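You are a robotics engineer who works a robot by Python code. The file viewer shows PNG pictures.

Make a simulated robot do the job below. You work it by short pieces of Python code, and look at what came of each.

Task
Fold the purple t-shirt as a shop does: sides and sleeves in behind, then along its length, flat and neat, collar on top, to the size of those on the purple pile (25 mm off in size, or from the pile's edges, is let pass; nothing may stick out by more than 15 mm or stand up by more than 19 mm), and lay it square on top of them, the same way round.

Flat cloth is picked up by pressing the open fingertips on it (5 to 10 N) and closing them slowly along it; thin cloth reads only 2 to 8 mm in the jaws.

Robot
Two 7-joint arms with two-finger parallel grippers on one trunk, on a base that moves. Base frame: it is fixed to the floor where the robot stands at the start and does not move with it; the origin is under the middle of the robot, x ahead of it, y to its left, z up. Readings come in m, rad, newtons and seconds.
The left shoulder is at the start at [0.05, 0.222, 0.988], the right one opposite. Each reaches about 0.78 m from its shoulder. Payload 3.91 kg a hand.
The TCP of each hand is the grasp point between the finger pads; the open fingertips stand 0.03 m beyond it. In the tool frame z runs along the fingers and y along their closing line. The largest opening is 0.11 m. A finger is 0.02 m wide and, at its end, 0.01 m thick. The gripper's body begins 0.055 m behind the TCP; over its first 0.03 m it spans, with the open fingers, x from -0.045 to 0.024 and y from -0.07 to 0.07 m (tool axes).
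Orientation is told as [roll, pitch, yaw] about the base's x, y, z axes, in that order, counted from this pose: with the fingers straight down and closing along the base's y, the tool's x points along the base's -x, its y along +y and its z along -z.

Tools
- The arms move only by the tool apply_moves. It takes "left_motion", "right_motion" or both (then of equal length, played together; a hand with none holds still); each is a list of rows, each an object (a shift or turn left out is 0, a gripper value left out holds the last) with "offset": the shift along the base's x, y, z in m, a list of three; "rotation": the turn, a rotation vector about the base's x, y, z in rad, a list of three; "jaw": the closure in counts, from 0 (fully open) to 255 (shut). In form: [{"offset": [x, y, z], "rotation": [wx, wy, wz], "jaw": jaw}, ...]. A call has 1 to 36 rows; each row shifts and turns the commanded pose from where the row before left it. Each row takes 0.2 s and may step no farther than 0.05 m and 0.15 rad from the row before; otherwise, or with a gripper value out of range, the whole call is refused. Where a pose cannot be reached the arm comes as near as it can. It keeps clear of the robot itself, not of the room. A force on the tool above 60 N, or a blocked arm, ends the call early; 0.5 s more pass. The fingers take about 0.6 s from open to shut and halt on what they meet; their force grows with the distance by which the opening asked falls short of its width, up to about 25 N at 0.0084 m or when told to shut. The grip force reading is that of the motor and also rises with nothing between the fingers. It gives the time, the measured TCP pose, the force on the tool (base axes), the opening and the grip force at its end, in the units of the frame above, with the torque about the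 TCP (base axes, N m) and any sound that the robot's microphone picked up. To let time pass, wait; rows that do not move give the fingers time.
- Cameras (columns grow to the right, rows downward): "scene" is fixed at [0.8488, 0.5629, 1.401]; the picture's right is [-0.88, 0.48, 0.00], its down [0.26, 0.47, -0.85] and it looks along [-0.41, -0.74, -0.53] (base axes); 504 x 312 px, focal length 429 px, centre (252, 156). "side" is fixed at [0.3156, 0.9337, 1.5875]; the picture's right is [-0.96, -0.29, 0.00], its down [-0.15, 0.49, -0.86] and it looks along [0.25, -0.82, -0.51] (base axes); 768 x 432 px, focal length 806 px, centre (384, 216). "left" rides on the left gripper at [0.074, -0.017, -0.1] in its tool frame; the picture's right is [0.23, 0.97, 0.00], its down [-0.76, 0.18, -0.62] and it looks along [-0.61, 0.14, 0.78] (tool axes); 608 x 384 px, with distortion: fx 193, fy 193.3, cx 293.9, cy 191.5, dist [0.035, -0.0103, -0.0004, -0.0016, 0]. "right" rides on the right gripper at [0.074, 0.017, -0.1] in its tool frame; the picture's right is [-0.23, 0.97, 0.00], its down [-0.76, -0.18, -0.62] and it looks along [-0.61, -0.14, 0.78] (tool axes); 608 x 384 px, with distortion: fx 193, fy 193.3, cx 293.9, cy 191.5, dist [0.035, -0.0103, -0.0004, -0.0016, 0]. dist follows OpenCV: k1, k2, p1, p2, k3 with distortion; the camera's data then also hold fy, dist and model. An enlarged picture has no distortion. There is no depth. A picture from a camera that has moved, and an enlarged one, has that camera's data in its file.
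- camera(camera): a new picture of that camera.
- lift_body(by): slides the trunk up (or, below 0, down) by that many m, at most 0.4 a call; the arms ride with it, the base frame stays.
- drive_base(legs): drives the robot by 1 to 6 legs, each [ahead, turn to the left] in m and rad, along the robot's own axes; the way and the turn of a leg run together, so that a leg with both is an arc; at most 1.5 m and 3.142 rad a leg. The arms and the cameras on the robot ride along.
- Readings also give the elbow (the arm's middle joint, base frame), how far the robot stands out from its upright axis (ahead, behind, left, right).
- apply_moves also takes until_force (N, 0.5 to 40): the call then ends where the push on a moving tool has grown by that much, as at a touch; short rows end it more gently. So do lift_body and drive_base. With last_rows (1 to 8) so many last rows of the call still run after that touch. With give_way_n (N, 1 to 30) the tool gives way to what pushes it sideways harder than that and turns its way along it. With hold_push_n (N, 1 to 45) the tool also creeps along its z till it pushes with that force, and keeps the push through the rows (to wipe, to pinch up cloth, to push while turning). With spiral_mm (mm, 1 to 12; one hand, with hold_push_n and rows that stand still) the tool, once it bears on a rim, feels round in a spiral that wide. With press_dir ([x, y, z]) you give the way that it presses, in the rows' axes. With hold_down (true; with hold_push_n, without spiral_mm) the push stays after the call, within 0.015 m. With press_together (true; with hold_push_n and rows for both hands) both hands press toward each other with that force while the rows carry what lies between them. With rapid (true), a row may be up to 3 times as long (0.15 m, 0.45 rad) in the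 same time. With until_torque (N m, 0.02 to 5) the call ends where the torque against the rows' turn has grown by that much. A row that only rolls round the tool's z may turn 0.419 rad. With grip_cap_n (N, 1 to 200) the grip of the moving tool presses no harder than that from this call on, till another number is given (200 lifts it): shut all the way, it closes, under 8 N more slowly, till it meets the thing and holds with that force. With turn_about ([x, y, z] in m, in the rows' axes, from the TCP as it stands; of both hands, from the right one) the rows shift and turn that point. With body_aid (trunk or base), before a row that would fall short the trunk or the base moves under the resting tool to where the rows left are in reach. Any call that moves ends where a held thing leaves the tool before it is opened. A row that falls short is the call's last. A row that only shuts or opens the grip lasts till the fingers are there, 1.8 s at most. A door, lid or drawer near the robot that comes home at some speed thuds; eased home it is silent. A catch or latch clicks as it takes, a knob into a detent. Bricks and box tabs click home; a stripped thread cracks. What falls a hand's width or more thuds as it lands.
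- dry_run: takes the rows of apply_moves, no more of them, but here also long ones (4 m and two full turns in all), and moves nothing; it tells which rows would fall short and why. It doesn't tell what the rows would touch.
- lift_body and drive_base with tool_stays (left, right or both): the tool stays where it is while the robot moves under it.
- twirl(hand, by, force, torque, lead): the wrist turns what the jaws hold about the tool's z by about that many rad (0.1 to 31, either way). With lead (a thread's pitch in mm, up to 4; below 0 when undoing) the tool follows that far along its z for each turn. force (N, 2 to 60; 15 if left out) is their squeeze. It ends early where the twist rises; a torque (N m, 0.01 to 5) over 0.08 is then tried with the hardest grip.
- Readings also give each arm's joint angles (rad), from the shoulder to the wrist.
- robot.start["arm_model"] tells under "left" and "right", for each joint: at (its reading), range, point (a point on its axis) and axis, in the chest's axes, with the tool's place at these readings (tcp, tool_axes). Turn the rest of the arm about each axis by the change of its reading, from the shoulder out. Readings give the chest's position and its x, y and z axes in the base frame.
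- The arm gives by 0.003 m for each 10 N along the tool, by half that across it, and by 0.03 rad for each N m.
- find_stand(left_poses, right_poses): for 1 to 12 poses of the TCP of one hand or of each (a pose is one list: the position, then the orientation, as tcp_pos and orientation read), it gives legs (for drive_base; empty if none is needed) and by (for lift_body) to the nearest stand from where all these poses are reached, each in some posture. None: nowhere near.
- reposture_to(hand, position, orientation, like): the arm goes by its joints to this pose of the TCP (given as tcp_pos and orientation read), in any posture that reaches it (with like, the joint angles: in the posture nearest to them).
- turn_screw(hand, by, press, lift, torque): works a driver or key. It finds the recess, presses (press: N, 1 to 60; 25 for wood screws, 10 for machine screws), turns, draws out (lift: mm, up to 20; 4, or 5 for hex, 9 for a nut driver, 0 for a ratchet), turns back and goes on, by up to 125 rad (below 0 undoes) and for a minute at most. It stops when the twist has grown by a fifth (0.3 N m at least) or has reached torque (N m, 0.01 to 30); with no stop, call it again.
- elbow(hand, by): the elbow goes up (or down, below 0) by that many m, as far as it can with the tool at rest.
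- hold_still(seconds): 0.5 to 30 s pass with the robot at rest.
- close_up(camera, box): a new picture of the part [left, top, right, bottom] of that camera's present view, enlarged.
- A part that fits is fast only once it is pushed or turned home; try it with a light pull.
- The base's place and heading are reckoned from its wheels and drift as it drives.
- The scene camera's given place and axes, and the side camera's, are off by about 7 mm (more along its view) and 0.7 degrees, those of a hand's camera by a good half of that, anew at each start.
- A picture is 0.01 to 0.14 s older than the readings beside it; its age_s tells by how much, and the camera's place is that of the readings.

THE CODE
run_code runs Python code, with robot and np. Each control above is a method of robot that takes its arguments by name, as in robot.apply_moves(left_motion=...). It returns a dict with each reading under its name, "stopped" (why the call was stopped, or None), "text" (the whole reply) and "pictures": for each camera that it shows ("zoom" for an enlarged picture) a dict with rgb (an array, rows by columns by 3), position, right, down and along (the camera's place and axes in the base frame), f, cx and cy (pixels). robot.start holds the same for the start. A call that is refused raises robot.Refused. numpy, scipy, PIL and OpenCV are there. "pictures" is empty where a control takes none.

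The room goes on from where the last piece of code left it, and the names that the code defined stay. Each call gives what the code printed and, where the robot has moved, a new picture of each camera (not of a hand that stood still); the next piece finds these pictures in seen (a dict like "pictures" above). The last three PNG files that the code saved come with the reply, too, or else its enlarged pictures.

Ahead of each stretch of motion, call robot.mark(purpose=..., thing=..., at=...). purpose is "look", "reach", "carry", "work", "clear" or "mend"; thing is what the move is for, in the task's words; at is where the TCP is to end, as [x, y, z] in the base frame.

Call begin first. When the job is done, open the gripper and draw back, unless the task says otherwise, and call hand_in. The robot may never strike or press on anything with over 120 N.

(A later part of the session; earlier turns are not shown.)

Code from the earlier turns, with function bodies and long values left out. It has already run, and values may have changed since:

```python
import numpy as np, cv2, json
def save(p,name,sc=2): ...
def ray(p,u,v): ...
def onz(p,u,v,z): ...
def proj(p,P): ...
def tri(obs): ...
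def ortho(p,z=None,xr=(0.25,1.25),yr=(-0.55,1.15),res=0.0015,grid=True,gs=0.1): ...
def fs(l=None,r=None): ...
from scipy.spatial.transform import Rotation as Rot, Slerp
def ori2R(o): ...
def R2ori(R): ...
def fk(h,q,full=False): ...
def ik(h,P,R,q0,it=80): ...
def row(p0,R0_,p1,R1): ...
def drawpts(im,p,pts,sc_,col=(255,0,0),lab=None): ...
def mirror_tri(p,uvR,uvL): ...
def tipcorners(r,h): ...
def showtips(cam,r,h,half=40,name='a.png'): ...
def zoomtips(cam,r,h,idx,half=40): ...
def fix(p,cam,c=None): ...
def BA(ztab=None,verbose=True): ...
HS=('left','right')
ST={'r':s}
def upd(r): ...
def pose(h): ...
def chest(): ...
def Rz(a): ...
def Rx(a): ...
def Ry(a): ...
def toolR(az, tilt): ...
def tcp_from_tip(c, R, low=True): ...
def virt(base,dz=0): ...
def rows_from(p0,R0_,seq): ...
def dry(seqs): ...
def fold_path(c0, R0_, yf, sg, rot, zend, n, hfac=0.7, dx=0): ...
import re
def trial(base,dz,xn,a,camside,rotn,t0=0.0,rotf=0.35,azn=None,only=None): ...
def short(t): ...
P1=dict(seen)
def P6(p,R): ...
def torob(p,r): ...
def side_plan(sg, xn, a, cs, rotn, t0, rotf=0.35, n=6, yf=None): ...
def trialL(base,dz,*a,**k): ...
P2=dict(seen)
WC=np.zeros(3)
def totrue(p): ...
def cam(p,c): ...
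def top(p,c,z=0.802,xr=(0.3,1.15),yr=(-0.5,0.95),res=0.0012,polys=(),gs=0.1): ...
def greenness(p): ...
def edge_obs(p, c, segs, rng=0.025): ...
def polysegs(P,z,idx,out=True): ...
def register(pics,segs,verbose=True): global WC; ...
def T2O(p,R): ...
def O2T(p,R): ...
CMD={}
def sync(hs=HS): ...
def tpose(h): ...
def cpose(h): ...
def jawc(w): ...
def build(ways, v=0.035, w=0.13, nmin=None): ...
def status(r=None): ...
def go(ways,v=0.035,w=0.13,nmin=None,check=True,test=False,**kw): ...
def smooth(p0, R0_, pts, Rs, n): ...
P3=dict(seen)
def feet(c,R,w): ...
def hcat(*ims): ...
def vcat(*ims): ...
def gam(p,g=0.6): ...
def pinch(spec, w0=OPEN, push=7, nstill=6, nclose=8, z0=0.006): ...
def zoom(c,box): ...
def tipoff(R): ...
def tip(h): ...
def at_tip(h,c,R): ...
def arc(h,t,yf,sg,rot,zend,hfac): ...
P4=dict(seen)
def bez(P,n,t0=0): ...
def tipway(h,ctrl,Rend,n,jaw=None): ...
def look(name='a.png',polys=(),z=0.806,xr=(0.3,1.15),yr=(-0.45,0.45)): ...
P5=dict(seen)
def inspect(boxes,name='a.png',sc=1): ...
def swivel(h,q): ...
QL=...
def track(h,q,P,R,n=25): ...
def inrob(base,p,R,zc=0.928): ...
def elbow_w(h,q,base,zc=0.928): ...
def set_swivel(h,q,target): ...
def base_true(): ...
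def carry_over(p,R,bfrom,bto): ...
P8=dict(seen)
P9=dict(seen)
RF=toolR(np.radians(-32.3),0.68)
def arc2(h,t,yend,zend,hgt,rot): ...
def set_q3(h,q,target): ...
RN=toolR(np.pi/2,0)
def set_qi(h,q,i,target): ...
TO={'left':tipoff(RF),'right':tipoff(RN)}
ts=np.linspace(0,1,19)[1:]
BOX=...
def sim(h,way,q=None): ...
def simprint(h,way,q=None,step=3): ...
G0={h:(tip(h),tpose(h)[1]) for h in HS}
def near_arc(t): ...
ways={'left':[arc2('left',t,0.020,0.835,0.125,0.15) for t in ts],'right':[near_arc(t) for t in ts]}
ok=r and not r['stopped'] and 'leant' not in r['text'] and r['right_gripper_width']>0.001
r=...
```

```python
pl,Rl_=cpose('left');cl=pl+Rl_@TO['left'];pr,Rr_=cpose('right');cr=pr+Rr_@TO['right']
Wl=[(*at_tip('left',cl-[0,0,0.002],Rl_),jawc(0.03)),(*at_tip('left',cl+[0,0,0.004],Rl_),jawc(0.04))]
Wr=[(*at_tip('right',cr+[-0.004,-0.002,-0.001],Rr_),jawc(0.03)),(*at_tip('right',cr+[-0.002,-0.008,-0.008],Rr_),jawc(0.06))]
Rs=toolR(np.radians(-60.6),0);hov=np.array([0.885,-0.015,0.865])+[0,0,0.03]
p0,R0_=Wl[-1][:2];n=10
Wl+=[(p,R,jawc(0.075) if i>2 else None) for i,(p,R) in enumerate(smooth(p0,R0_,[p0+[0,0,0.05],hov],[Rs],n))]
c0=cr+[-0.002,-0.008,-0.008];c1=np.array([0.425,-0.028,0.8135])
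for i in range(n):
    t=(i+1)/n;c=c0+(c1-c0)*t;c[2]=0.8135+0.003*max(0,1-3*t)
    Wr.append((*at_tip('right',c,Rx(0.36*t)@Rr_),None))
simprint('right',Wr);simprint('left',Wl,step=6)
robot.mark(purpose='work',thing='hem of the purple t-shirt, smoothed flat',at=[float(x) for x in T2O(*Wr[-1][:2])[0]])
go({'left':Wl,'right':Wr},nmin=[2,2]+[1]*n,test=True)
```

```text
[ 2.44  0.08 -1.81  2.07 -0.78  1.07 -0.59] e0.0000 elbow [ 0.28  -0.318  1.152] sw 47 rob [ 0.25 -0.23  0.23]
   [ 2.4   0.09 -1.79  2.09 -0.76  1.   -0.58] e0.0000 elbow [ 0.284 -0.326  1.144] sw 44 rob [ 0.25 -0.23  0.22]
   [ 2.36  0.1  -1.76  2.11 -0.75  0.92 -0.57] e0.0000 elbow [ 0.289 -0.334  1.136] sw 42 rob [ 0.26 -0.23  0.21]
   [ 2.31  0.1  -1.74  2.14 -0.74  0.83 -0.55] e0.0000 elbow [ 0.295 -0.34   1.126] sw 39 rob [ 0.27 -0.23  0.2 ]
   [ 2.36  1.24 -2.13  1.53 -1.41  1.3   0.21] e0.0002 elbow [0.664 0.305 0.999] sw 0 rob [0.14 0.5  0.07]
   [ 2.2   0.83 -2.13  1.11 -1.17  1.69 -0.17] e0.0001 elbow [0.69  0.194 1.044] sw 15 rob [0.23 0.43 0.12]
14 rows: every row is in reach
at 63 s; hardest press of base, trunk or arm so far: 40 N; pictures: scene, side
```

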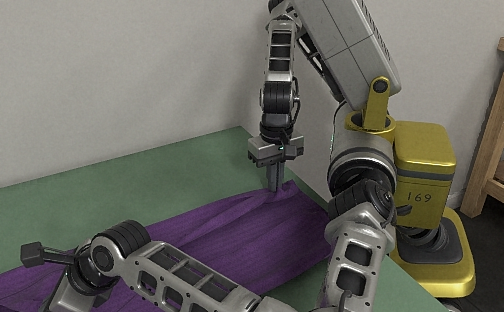

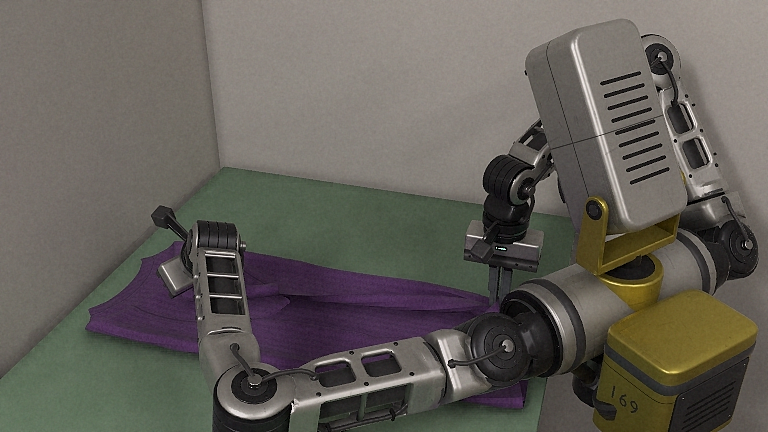

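```python
r=go({'left':Wl,'right':Wr},nmin=[2,2]+[1]*n);sync()
Z=inspect([('left',[130,0,480,230]),('right',[150,70,450,250]),('scene',[190,160,340,250]),('side',[150,225,330,335])])
```

```text
t 66.6 stopped None chest [0.2387, 0.0178, 0.927]
left tcp [ 0.8851 -0.015   0.8956] err [ 0.1 -0.   0.6] 0.006 F [-0.3, 1.9, -0.4] w 0.0756 0.0 elbow [0.695, 0.194, 1.04] q [2.176, 0.834, -2.093, 1.101, -1.194, 1.709, -0.166]
right tcp [ 0.4251 -0.0393  0.8412] err [ 0.2 -0.7 -0.4] 0.005 F [1.4, -0.8, 2.2] w 0.0601 0.1 elbow [0.292, -0.335, 1.127] q [2.318, 0.101, -1.744, 2.136, -0.74, 0.831, -0.552]
["left joints allow a turn about the tool's z of: [2.793, -3.142]", "right joints allow a turn about the tool's z of: [2.443, -0.873]", 'hardest press of base, trunk or arm so far: 40 N', 'stops so far: 2']
at 67 s; hardest press of base, trunk or arm so far: 40 N; pictures: scene, right, left, side, a.png
```

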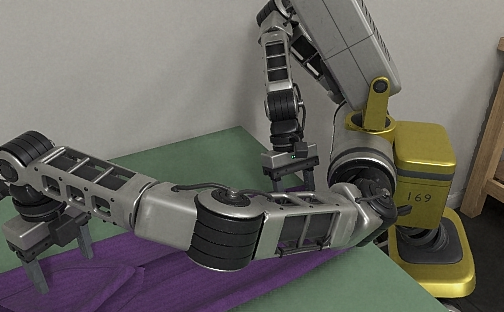

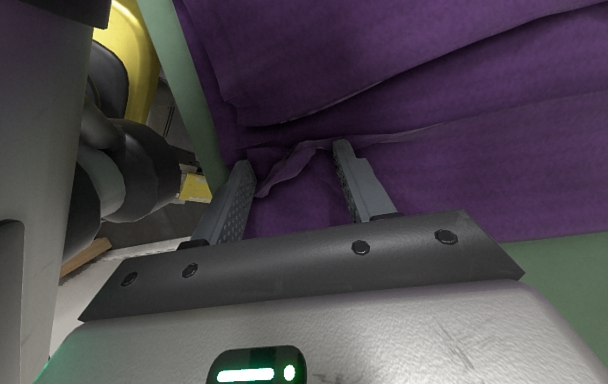

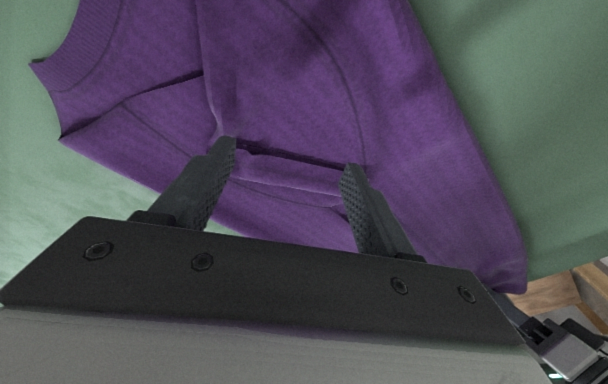

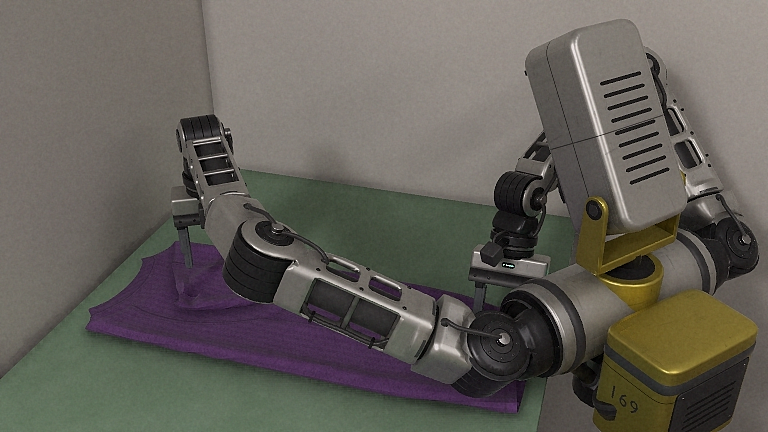

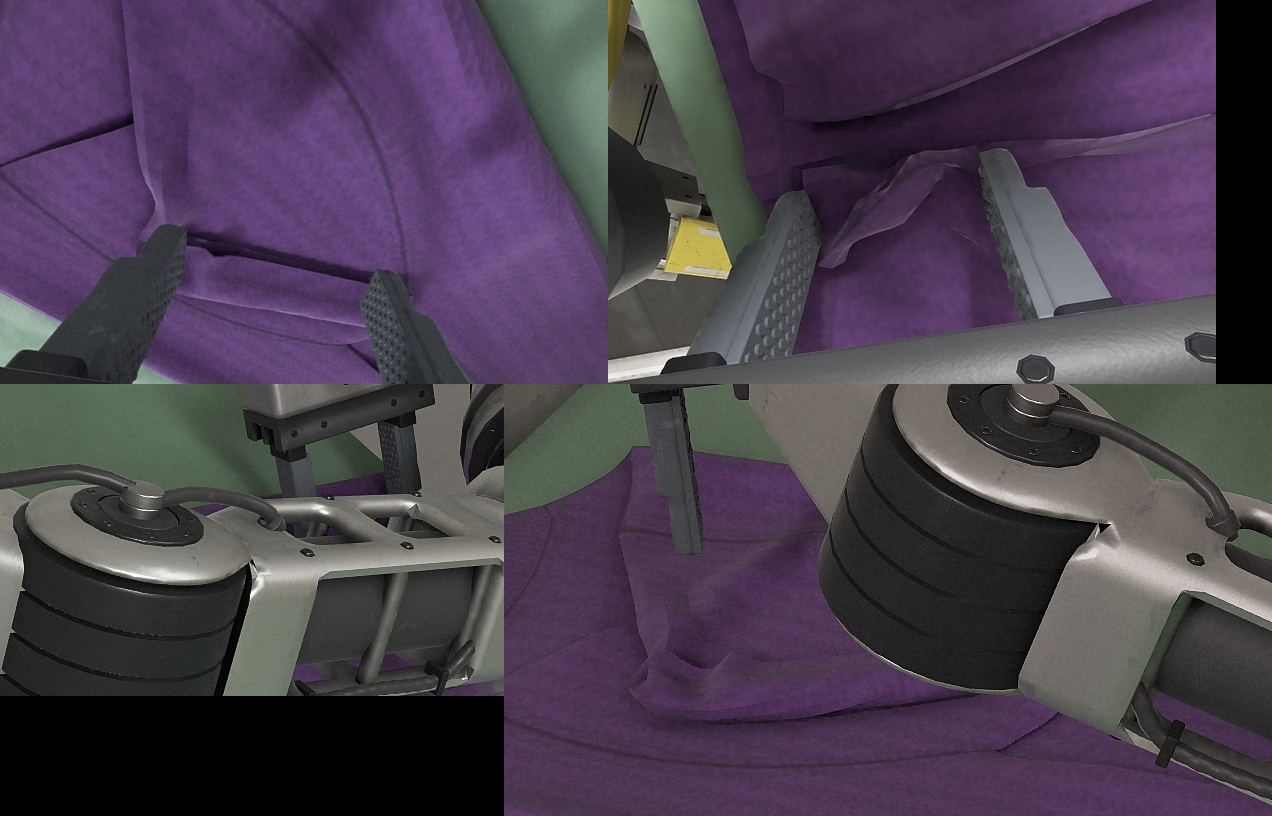

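```python
PA=dict(seen)
save(hcat(top(PA['left'],'left',0.82,(0.68,1.1),(-0.2,0.18),0.0005,[BOX],0.05),top(PA['right'],'right',0.812,(0.3,0.72),(-0.2,0.18),0.0005,[BOX],0.05)),'a.png',1)
Z2=inspect([('right',[220,110,380,220]),('scene',[0,245,160,312])],'b.png',1.3)
```

```text
at 67 s; hardest press of base, trunk or arm so far: 40 N; pictures: a.png, b.png
```

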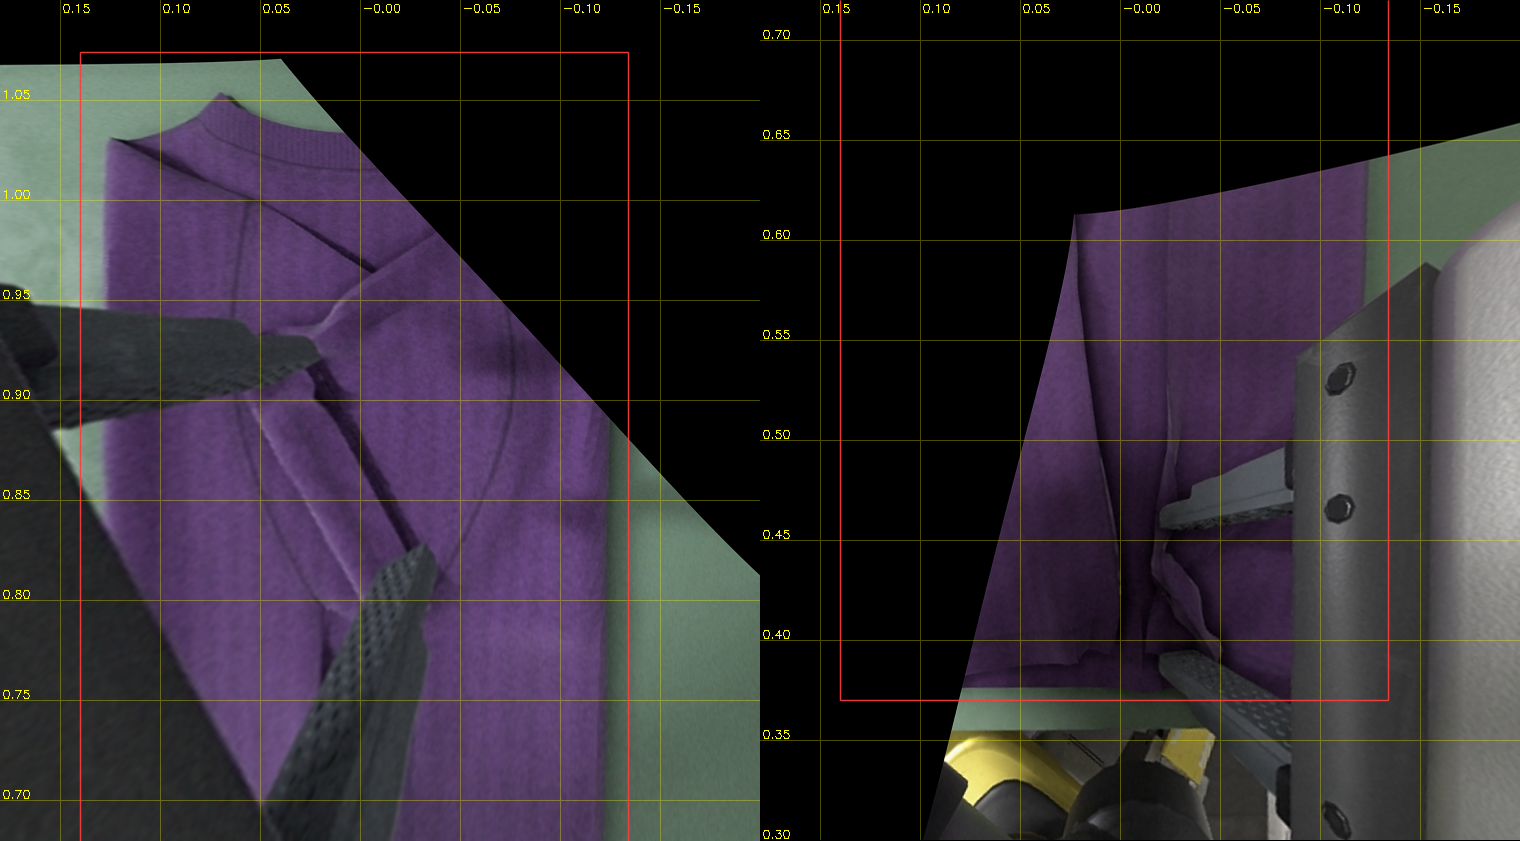

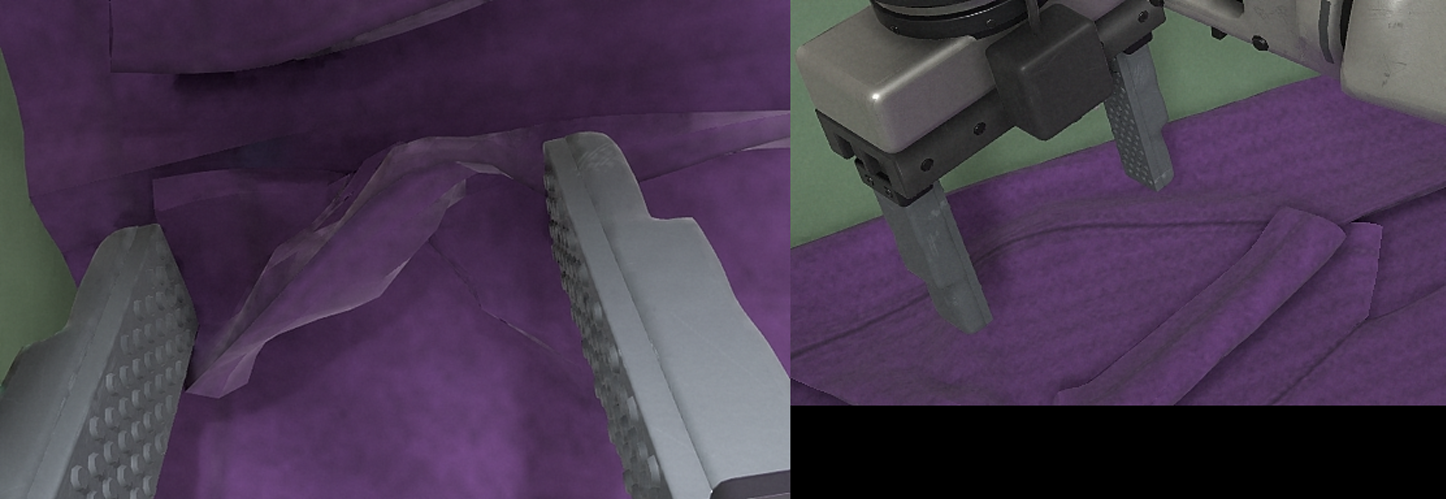

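```python
TO={'right':np.array([0,0,0.03]),'left':np.array([0,0,0.03])}
d=np.array([-0.49,0.87,0]);s0=np.array([0.882,-0.025,0.814]);s1=s0+0.115*d
Rn0=Rx(0.1)@toolR(np.pi/2,0);Rn1=Rx(0.42)@toolR(np.pi/2,0)
l0=np.array([0.456,-0.078,0.8125]);l1=np.array([0.422,-0.008,0.814])
cr=cpose('right');cr=cr[0]+cr[1]@TO['right']
Wl=tipway('left',[s0+[0,0,0.03],s0],Rs,8)
Wr=tipway('right',[cr+[0.01,0.0,0.055],l0+[0,0,0.06],l0],Rn0,8)
sl=Slerp([0,1],Rot.from_matrix([Rn0,Rn1]));n=11
for i in range(n):
    t=(i+1)/n
    Wl.append((*at_tip('left',s0+(s1-s0)*t,Rs),None));Wr.append((*at_tip('right',l0+(l1-l0)*t,sl(t).as_matrix()),None))
Wl.append((*at_tip('left',s1+0.008*d+[0,0,0.03],Rs),None));Wr.append((*at_tip('right',l1+[0,0,0.03],Rn1),None))
S=sim('right',Wr);print('elbow y min',min(x[2][1] for x in S),'q max',np.round(np.max([x[0] for x in S],0),2),'q min',np.round(np.min([x[0] for x in S],0),2))
robot.mark(purpose='work',thing='sleeve and hem of the purple t-shirt, smoothed flat',at=[float(x) for x in T2O(*Wl[-1][:2])[0]])
if min(x[2][1] for x in S)>-0.36:
    r=go({'left':Wl,'right':Wr});sync()
    Z=inspect([('left',[130,0,480,230]),('right',[150,70,450,250]),('scene',[0,225,200,312]),('side',[80,225,330,365])])
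```

```text
elbow y min -0.34297119896680406 q max [ 2.39  0.11 -1.65  2.14 -0.67  1.11 -0.53] q min [ 2.29  0.03 -1.8   1.97 -0.78  0.78 -0.63]
t 71.3 stopped None chest [0.2386, 0.0179, 0.9265]
left tcp [0.8221 0.083  0.8741] err [0.4 1.  0.1] 0.005 F [-1.6, 0.5, -1.1] w 0.0756 0.0 elbow [0.664, 0.313, 0.995] q [2.377, 1.271, -2.107, 1.63, -1.335, 1.794, -0.033]
right tcp [ 0.4216 -0.0202  0.8715] err [-0.4  0.   0.1] 0.005 F [-0.4, 0.1, 1.2] w 0.0601 0.0 elbow [0.29, -0.34, 1.125] q [2.304, 0.117, -1.646, 2.105, -0.684, 0.867, -0.534]
["left joints allow a turn about the tool's z of: [2.967, -2.967]", "right joints allow a turn about the tool's z of: [2.094, -0.873]", 'hardest press of base, trunk or arm so far: 40 N', 'stops so far: 2']
at 71 s; hardest press of base, trunk or arm so far: 40 N; pictures: scene, right, left, side, a.png
```

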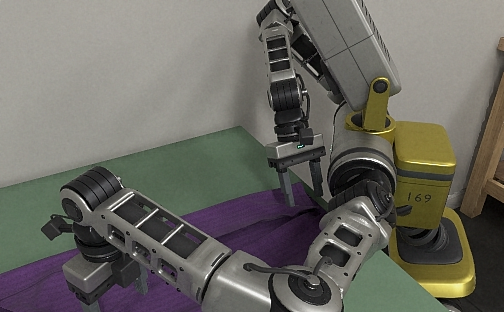

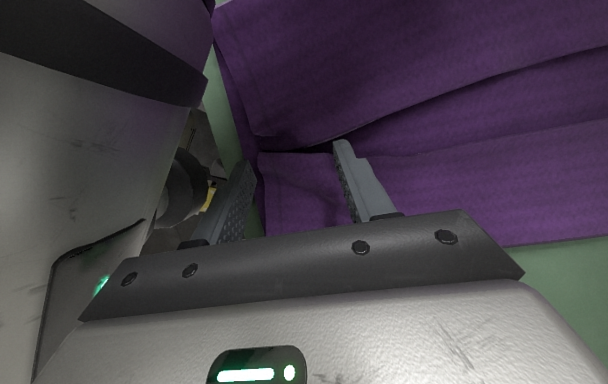

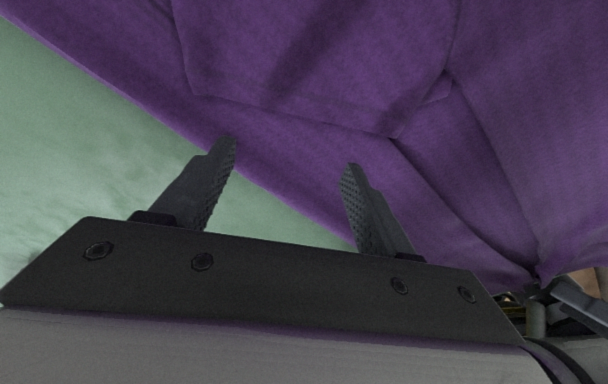

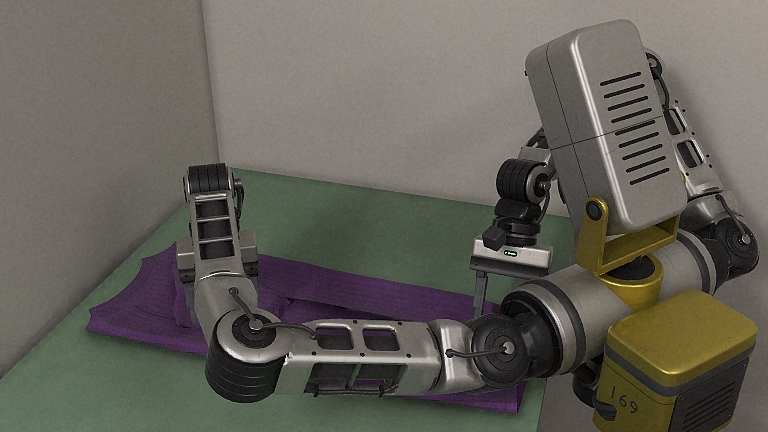

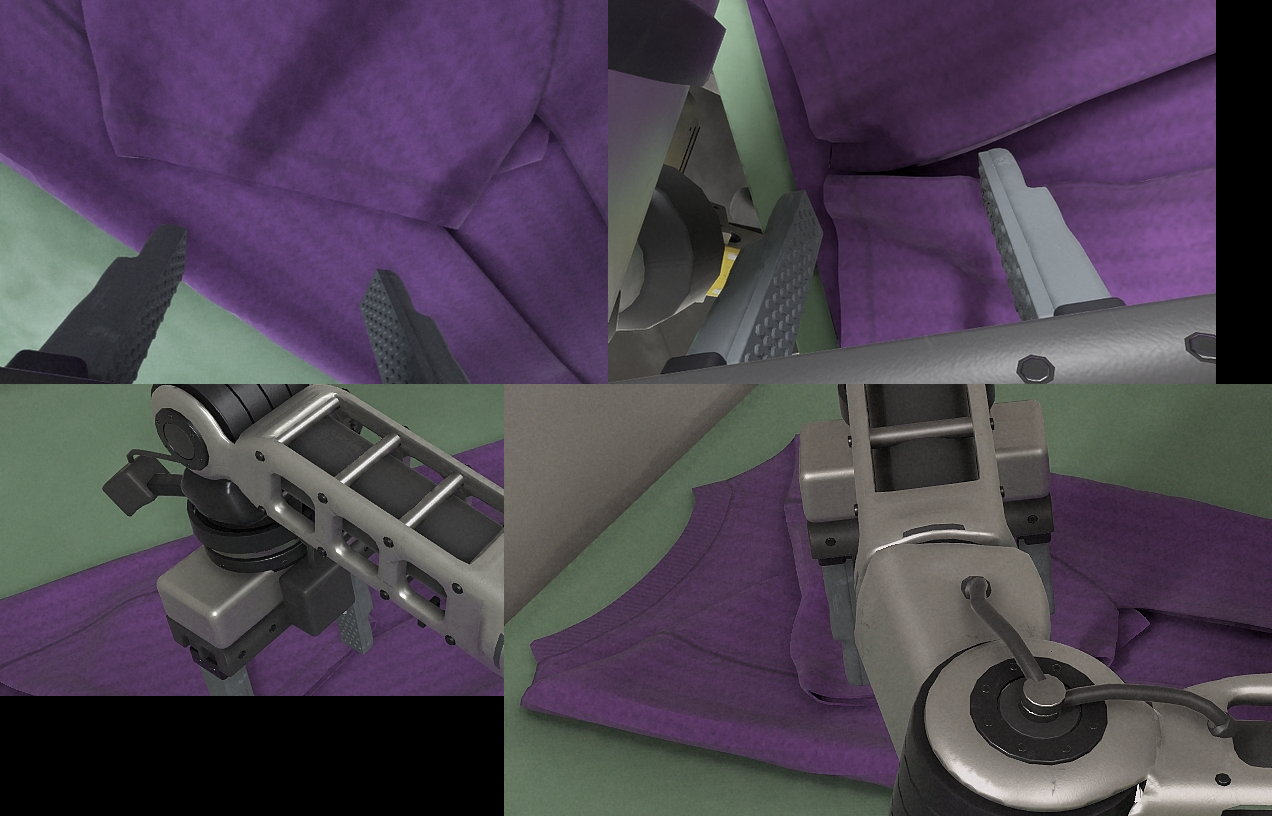

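```python
PB=dict(seen)
def stand_of(t):
    m=re.search(r'legs: (.*)\nby: (.*)',t)
    if not m or m.group(1)=='None': return t
    x,y,th=ST['r']['robot x, y, heading']
    for a,b in json.loads(m.group(1)):
        x+=a*np.cos(th+b/2);y+=a*np.sin(th+b/2);th+=b
    return np.round([x,y,th,ST['r']['chest position'][2]+float(m.group(2))],3)
def tp(x,y,az=0,tilt=0.7,z=0.845): R=toolR(az,tilt);return P6(tcp_from_tip([x,y,z],R),R)
for tilt in(0.5,0.8,1.05):
    print(tilt,'far corners',stand_of(fs(l=[tp(0.95,0.715,0,tilt)],r=[tp(0.955,0.485,0,tilt)])),'near corners',stand_of(fs(l=[tp(0.67,0.715,0,tilt)],r=[tp(0.67,0.47,0,tilt)])))
for x,y in((0.5,0.7),(0.5,0.85),(0.7,0.85),(0.9,0.7),(0.8,0.6)):
    print(x,y,'L',stand_of(fs(l=[tp(x,y,0,0)])),'R',stand_of(fs(r=[tp(x,y,0,0)])))
save(vcat(hcat(gam(P2['left'])['rgb'],gam(P1['left'])['rgb']),hcat(gam(P4['left'])['rgb'],gam(P2['right'])['rgb']),hcat(gam(P4['right'])['rgb'],gam(P5['left'])['rgb'])),'a.png',1.3)
```

```text
0.5 far corners legs: None
by: None near corners legs: None
by: None
0.8 far corners legs: None
by: None near corners legs: None
by: None
1.05 far corners legs: None
by: None near corners legs: None
by: None
0.5 0.7 L [ 0.185  0.069 -0.193  1.026] R legs: None
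by: None
0.5 0.85 L legs: None
by: None R legs: None
by: None
0.7 0.85 L legs: None
by: None R legs: None
by: None
0.9 0.7 L legs: None
by: None R legs: None
by: None
0.8 0.6 L legs: None
by: None R legs: None
by: None
at 71 s; hardest press of base, trunk or arm so far: 40 N; pictures: scene, side, a.png
```

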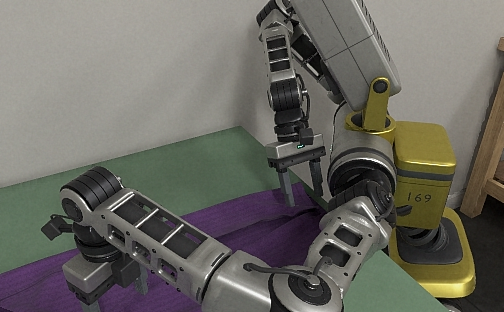

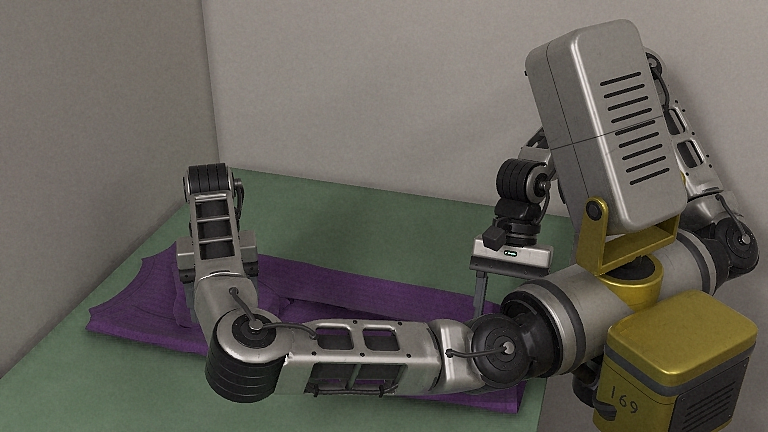

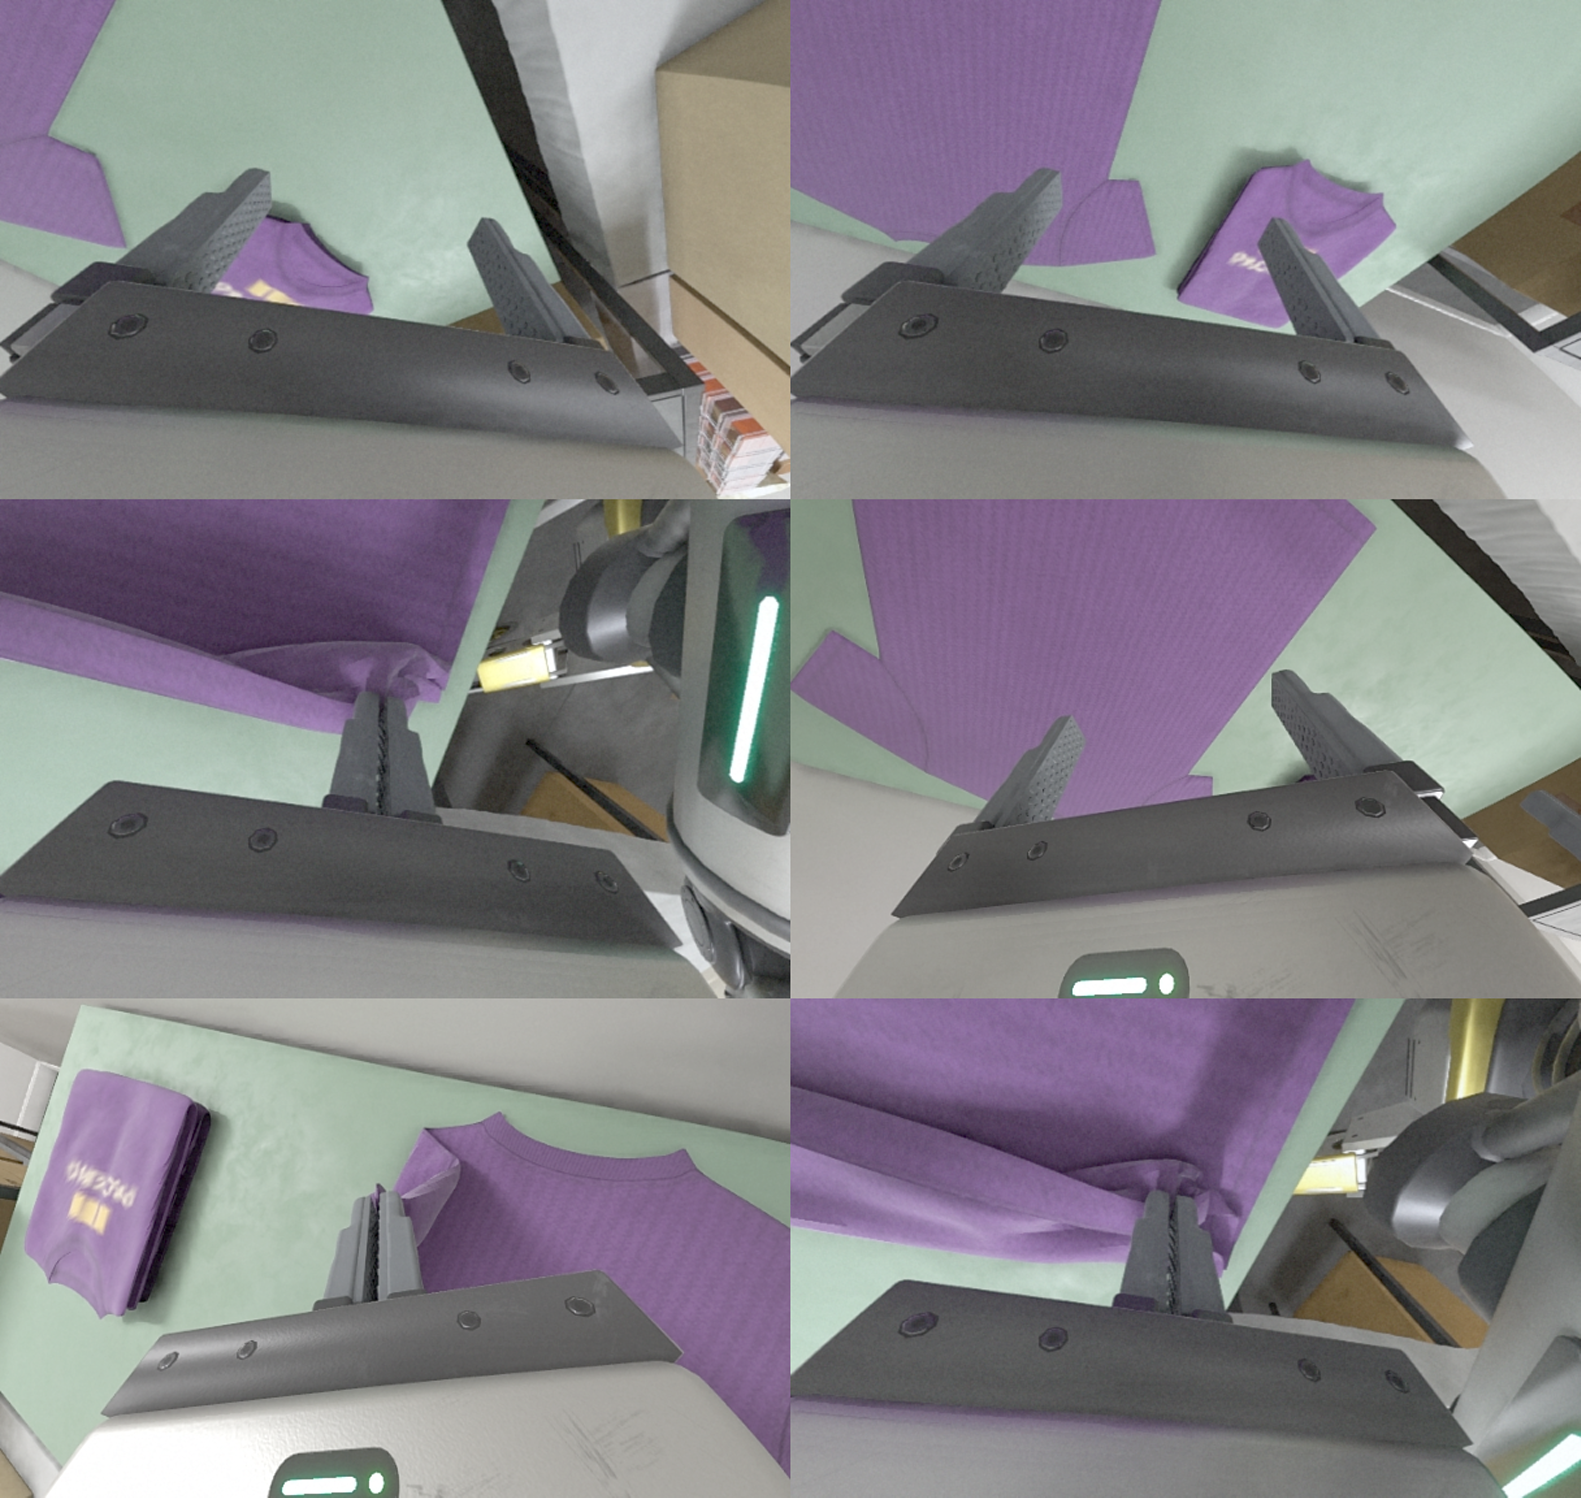

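```python
WC_save=WC.copy();WC=np.array([0.0021,0.0039,-0.0162])
c2,c3,c4,c5,c2r=cam(P2['left'],'left'),cam(P3['left'],'left'),cam(P4['left'],'left'),cam(P5['left'],'left'),cam(P2['right'],'right')
WC=WC_save
print('leg foot',tri([(c3,406,203),(c4,407,187),(c5,417,172)]))
def plane(c,a,b): o,d1=ray(c,*a);o,d2=ray(c,*b);n=np.cross(d1,d2);return n/np.linalg.norm(n),o
def line_from(pl,fixed,val):
    A=[];B=[]
    for n,o in pl: A.append(n);B.append(n@o)
    e=np.zeros(3);e[fixed]=1;A.append(e*100);B.append(val*100);return np.linalg.lstsq(np.array(A),np.array(B),rcond=None)[0]
pl=[plane(c3,(380,237),(590,266)),plane(c4,(340,238),(505,262)),plane(c5,(342,243),(520,268))]
print('cloth lower edge (along x)',line_from(pl,0,0.1),line_from(pl,0,-0.2))
pl=[plane(c3,(490,293),(605,305))]
for z in(0.65,0.7,0.75): print('top edge at z',z,np.round(onz(c3,490,293,z),3),np.round(onz(c3,605,305,z),3),'| far edge',np.round(onz(c2,407,0,z),3),np.round(onz(c2,477,220,z),3),'box foot',np.round(onz(c2,505,55,z),3),np.round(onz(c2,515,205,z),3))
def hp(x,y,z,az): R=toolR(az,np.pi/2);return P6([x,y,z],R)
for yy in(1.0,1.04,1.08,1.12,1.16,1.2,1.24):
    print('y',yy,[stand_of(fs(l=[hp(xx,yy,0.93,np.pi/2)])) for xx in(0.1,0.3)])
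for xx in(1.2,1.23,1.26,1.3):
    print('x',xx,[stand_of(fs(l=[hp(xx,yy,0.98,0)])) for yy in(0.0,0.2)])
```

```text
leg foot (array([-0.35258318,  0.41733086,  0.02589602]), [array([0.6, 0.2]), array([-0.3, -0.3]), array([-0.2,  0.1])])
cloth lower edge (along x) [0.1        0.37271066 0.63331962] [-0.2         0.36616738  0.63419763]
top edge at z 0.65 [-0.134  0.461  0.65 ] [-0.509  0.457  0.65 ] | far edge [0.227 0.509 0.65 ] [0.201 1.222 0.65 ] box foot [0.094 0.707 0.65 ] [0.093 1.214 0.65 ]
top edge at z 0.7 [-0.051  0.425  0.7  ] [-0.371  0.421  0.7  ] | far edge [0.246 0.5   0.7  ] [0.223 1.14  0.7  ] box foot [0.127 0.678 0.7  ] [0.126 1.132 0.7  ]
top edge at z 0.75 [0.032 0.389 0.75 ] [-0.232  0.386  0.75 ] | far edge [0.266 0.491 0.75 ] [0.245 1.057 0.75 ] box foot [0.161 0.648 0.75 ] [0.16 1.05 0.75]
code63:15: UserWarning: Gimbal lock detected. Setting third angle to zero since it is not possible to uniquely determine all angles.
  def hp(x,y,z,az): R=toolR(az,np.pi/2);return P6([x,y,z],R)
y 1.0 [array([-0.033,  0.16 , -0.456,  0.926]), array([-0.033,  0.16 , -0.456,  0.926])]
y 1.04 [array([-0.033,  0.16 , -0.194,  0.926]), array([-0.033,  0.16 , -0.456,  0.926])]
y 1.08 [array([-0.033,  0.16 , -0.194,  0.926]), 'legs: None\nby: None']
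y 1.12 ['legs: None\nby: None', 'legs: None\nby: None']
y 1.16 ['legs: None\nby: None', 'legs: None\nby: None']
y 1.2 ['legs: None\nby: None', 'legs: None\nby: None']
y 1.24 ['legs: None\nby: None', 'legs: None\nby: None']
x 1.2 ['legs: None\nby: None', 'legs: None\nby: None']
x 1.23 ['legs: None\nby: None', 'legs: None\nby: None']
x 1.26 ['legs: None\nby: None', 'legs: None\nby: None']
x 1.3 ['legs: None\nby: None', 'legs: None\nby: None']
at 71 s; hardest press of base, trunk or arm so far: 40 N; pictures: scene, side
```

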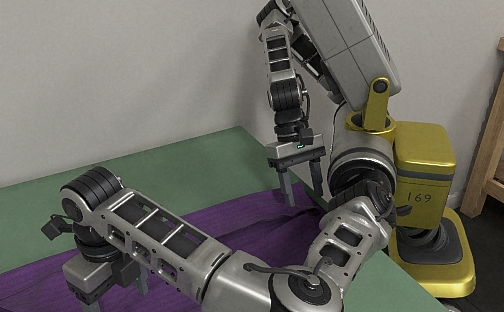

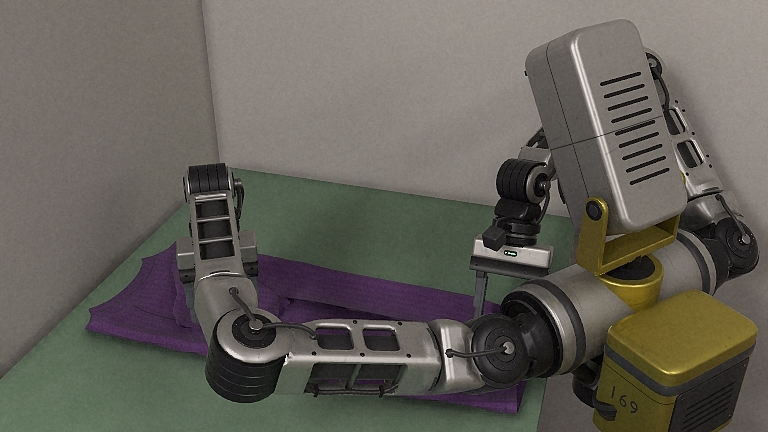

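```python
import warnings;warnings.filterwarnings('ignore')
def probe(x,y,th,zc,ext=0.52):
    # poses that pin the stand: each arm far out in several directions
    Q=Rz(th);L=[];Rr=[]
    for sg,out in((1,L),(-1,Rr)):
        S=np.array([0.05,sg*0.222,0])
        for az,el in((0,0.15),(sg*1.1,0.15),(sg*0.5,0.9)):
            dv=np.array([np.cos(az)*np.cos(el),np.sin(az)*np.cos(el),np.sin(el)]);R=toolR(az+th,1.3)
            w=Q@(S+ext*dv)+[x,y,zc];out.append(P6(w+0.1*R[:,2],R) if False else P6(w+0.19*R[:,2],R))
    return stand_of(fs(l=L,r=Rr))
x0,y0,th0=ST['r']['robot x, y, heading'];print(x0,y0,th0)
A_=np.array([np.cos(th0),np.sin(th0)]);L_=np.array([-np.sin(th0),np.cos(th0)])
for i,j in((0,0),(-1,0),(-1,1),(-2,0),(-2,1),(0,1)):
    p=np.array([x0,y0])+0.075*(i*A_+j*L_)
    for k in(2,3,4,5,6):
        print(np.round(p,3),round(th0+k*0.2618,2),[probe(*p,th0+k*0.2618,zc_,0.55) for zc_ in(0.926,1.026)])
```

```text
0.242 0.0195 -0.717
[0.242 0.02 ] -0.19 ['legs: None\nby: None', 'legs: None\nby: None']
[0.242 0.02 ] 0.07 ['legs: None\nby: None', 'legs: None\nby: None']
[0.242 0.02 ] 0.33 ['legs: None\nby: None', 'legs: None\nby: None']
[0.242 0.02 ] 0.59 ['legs: None\nby: None', 'legs: None\nby: None']
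[0.242 0.02 ] 0.85 ['legs: None\nby: None', 'legs: None\nby: None']
[0.185 0.069] -0.19 [array([ 0.185,  0.069, -0.193,  1.026]), array([ 0.185,  0.069, -0.193,  1.126])]
[0.185 0.069] 0.07 ['legs: None\nby: None', 'legs: None\nby: None']
[0.185 0.069] 0.33 [array([0.185, 0.069, 0.33 , 1.026]), array([0.185, 0.069, 0.33 , 1.126])]
[0.185 0.069] 0.59 ['legs: None\nby: None', 'legs: None\nby: None']
[0.185 0.069] 0.85 ['legs: None\nby: None', 'legs: None\nby: None']
[0.235 0.125] -0.19 ['legs: None\nby: None', 'legs: None\nby: None']
[0.235 0.125] 0.07 ['legs: None\nby: None', 'legs: None\nby: None']
[0.235 0.125] 0.33 ['legs: None\nby: None', 'legs: None\nby: None']
[0.235 0.125] 0.59 ['legs: None\nby: None', 'legs: None\nby: None']
[0.235 0.125] 0.85 ['legs: None\nby: None', 'legs: None\nby: None']
[0.129 0.118] -0.19 [array([ 0.185,  0.069, -0.193,  1.026]), array([ 0.185,  0.069, -0.193,  1.126])]
[0.129 0.118] 0.07 ['legs: None\nby: None', 'legs: None\nby: None']
[0.129 0.118] 0.33 ['legs: None\nby: None', 'legs: None\nby: None']
[0.129 0.118] 0.59 ['legs: None\nby: None', 'legs: None\nby: None']
[0.129 0.118] 0.85 ['legs: None\nby: None', 'legs: None\nby: None']
[0.178 0.175] -0.19 ['legs: None\nby: None', 'legs: None\nby: None']
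[0.178 0.175] 0.07 ['legs: None\nby: None', 'legs: None\nby: None']
[0.178 0.175] 0.33 ['legs: None\nby: None', 'legs: None\nby: None']
[0.178 0.175] 0.59 ['legs: None\nby: None', 'legs: None\nby: None']
[0.178 0.175] 0.85 ['legs: None\nby: None', 'legs: None\nby: None']
[0.291 0.076] -0.19 ['legs: None\nby: None', 'legs: None\nby: None']
[0.291 0.076] 0.07 ['legs: None\nby: None', 'legs: None\nby: None']
[0.291 0.076] 0.33 ['legs: None\nby: None', 'legs: None\nby: None']
[0.291 0.076] 0.59 ['legs: None\nby: None', 'legs: None\nby: None']
[0.291 0.076] 0.85 ['legs: None\nby: None', 'legs: None\nby: None']
at 71 s; hardest press of base, trunk or arm so far: 40 N; pictures: scene, side
```

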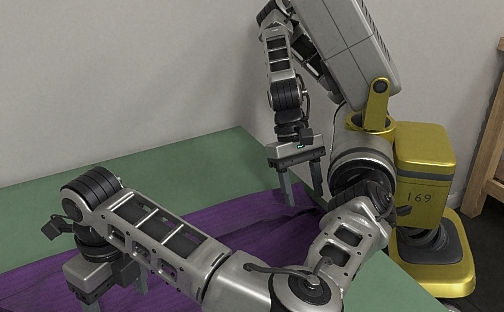

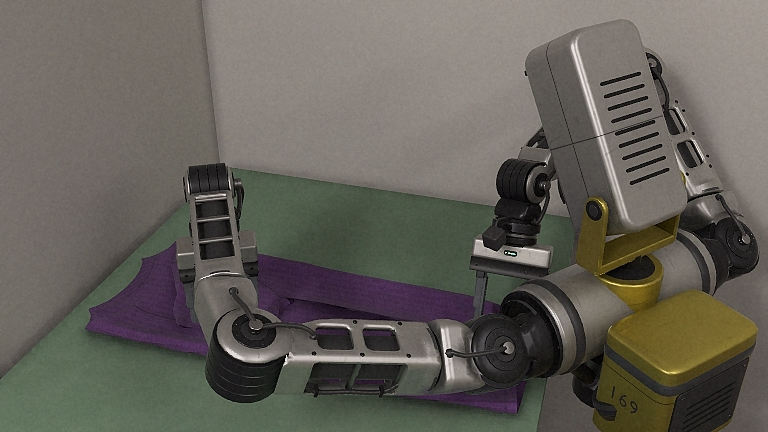

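```python
def probe(x,y,th,zc,ext=0.52):
    Q=Rz(th);L=[];Rr=[]
    for sg,out in((1,L),(-1,Rr)):
        S=np.array([0.05,sg*0.222,0])
        for az,el in((-sg*0.3,0.0),(sg*1.4,0.0),(sg*0.5,-0.7),(sg*0.5,0.6)):
            dv=np.array([np.cos(az)*np.cos(el),np.sin(az)*np.cos(el),np.sin(el)]);R=toolR(az+th,1.3+el)
            w=Q@(S+ext*dv)+[x,y,zc];out.append(P6(w+0.19*R[:,2],R))
    return stand_of(fs(l=L,r=Rr))
for i,j in((0,0),(-1,0),(-1,1),(-2,0),(-2,1),(-3,1),(-3,0),(0,1)):
    p=np.array([x0,y0])+0.075*(i*A_+j*L_)
    print(np.round(p,3),[ (lambda o:'None' if isinstance(o,str) else list(map(float,o)))(probe(*p,th0+k*0.5236,0.926,0.53)) for k in(1,2,3)])
```

```text
[0.242 0.02 ] ['None', 'None', 'None']
[0.185 0.069] [[0.185, 0.069, -0.193, 0.926], [0.185, 0.069, 0.33, 0.926], 'None']
[0.235 0.125] ['None', 'None', 'None']
[0.129 0.118] ['None', 'None', 'None']
[0.178 0.175] ['None', 'None', 'None']
[0.122 0.224] ['None', 'None', 'None']
[0.072 0.167] ['None', 'None', 'None']
[0.291 0.076] ['None', 'None', 'None']
at 71 s; hardest press of base, trunk or arm so far: 40 N; pictures: scene, side
```

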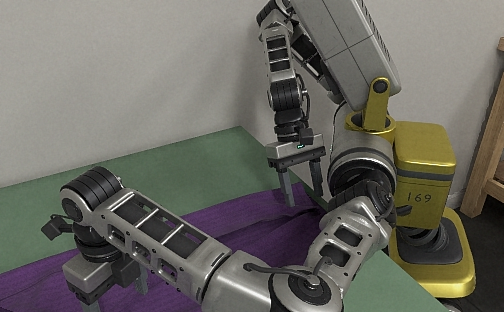

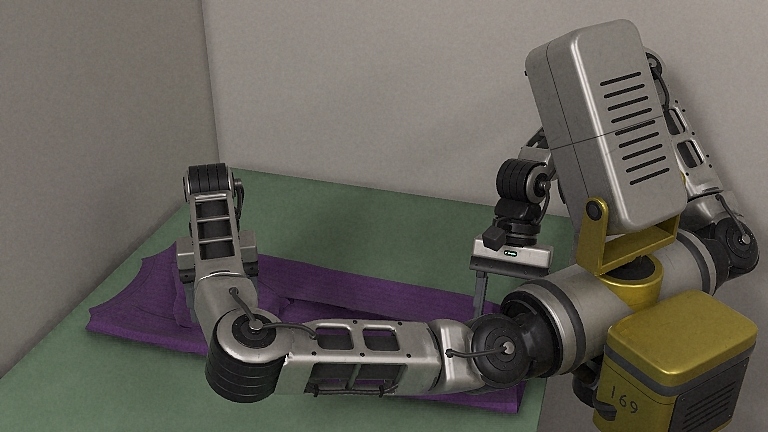

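```python
def overlay(p,c,base,wc,box,sc_=4):
    global WC
    keep=WC.copy();WC=np.array(wc);q=cam(p,c);WC=keep
    im=cv2.resize(gam(p,0.5)['rgb'],None,fx=sc_,fy=sc_,interpolation=cv2.INTER_CUBIC)
    for sg in(1,-1):
        for w,col in((0.12,(0,255,0)),(0.2,(0,255,255)),(0.27,(255,0,0))):
            a=np.linspace(0,2*np.pi,30);P=np.c_[0.1*np.cos(a),np.full(30,sg*w),0.1+0.1*np.sin(a)]@Rz(base[2]).T+[base[0],base[1],0]
            cv2.polylines(im,[(proj(q,P)*sc_).astype(np.int32)],True,col,1)
    return im[box[1]*sc_:box[3]*sc_,box[0]*sc_:box[2]*sc_]
w1=[0.0021,0.0039,-0.0162]
save(vcat(hcat(overlay(P3['left'],'left',(0.22,0,0.70),w1,(330,0,560,200),3),overlay(P4['left'],'left',(0.22,0,0.70),w1,(330,0,560,200),3)),hcat(overlay(P9['right'],'right',(0.238,0.013,-0.70),WC,(40,0,270,200),3),overlay(P8['right'],'right',(0.22,0,0.70),w1,(60,0,290,200),3))),'a.png',1)
```

```text
at 71 s; hardest press of base, trunk or arm so far: 40 N; pictures: a.png
```

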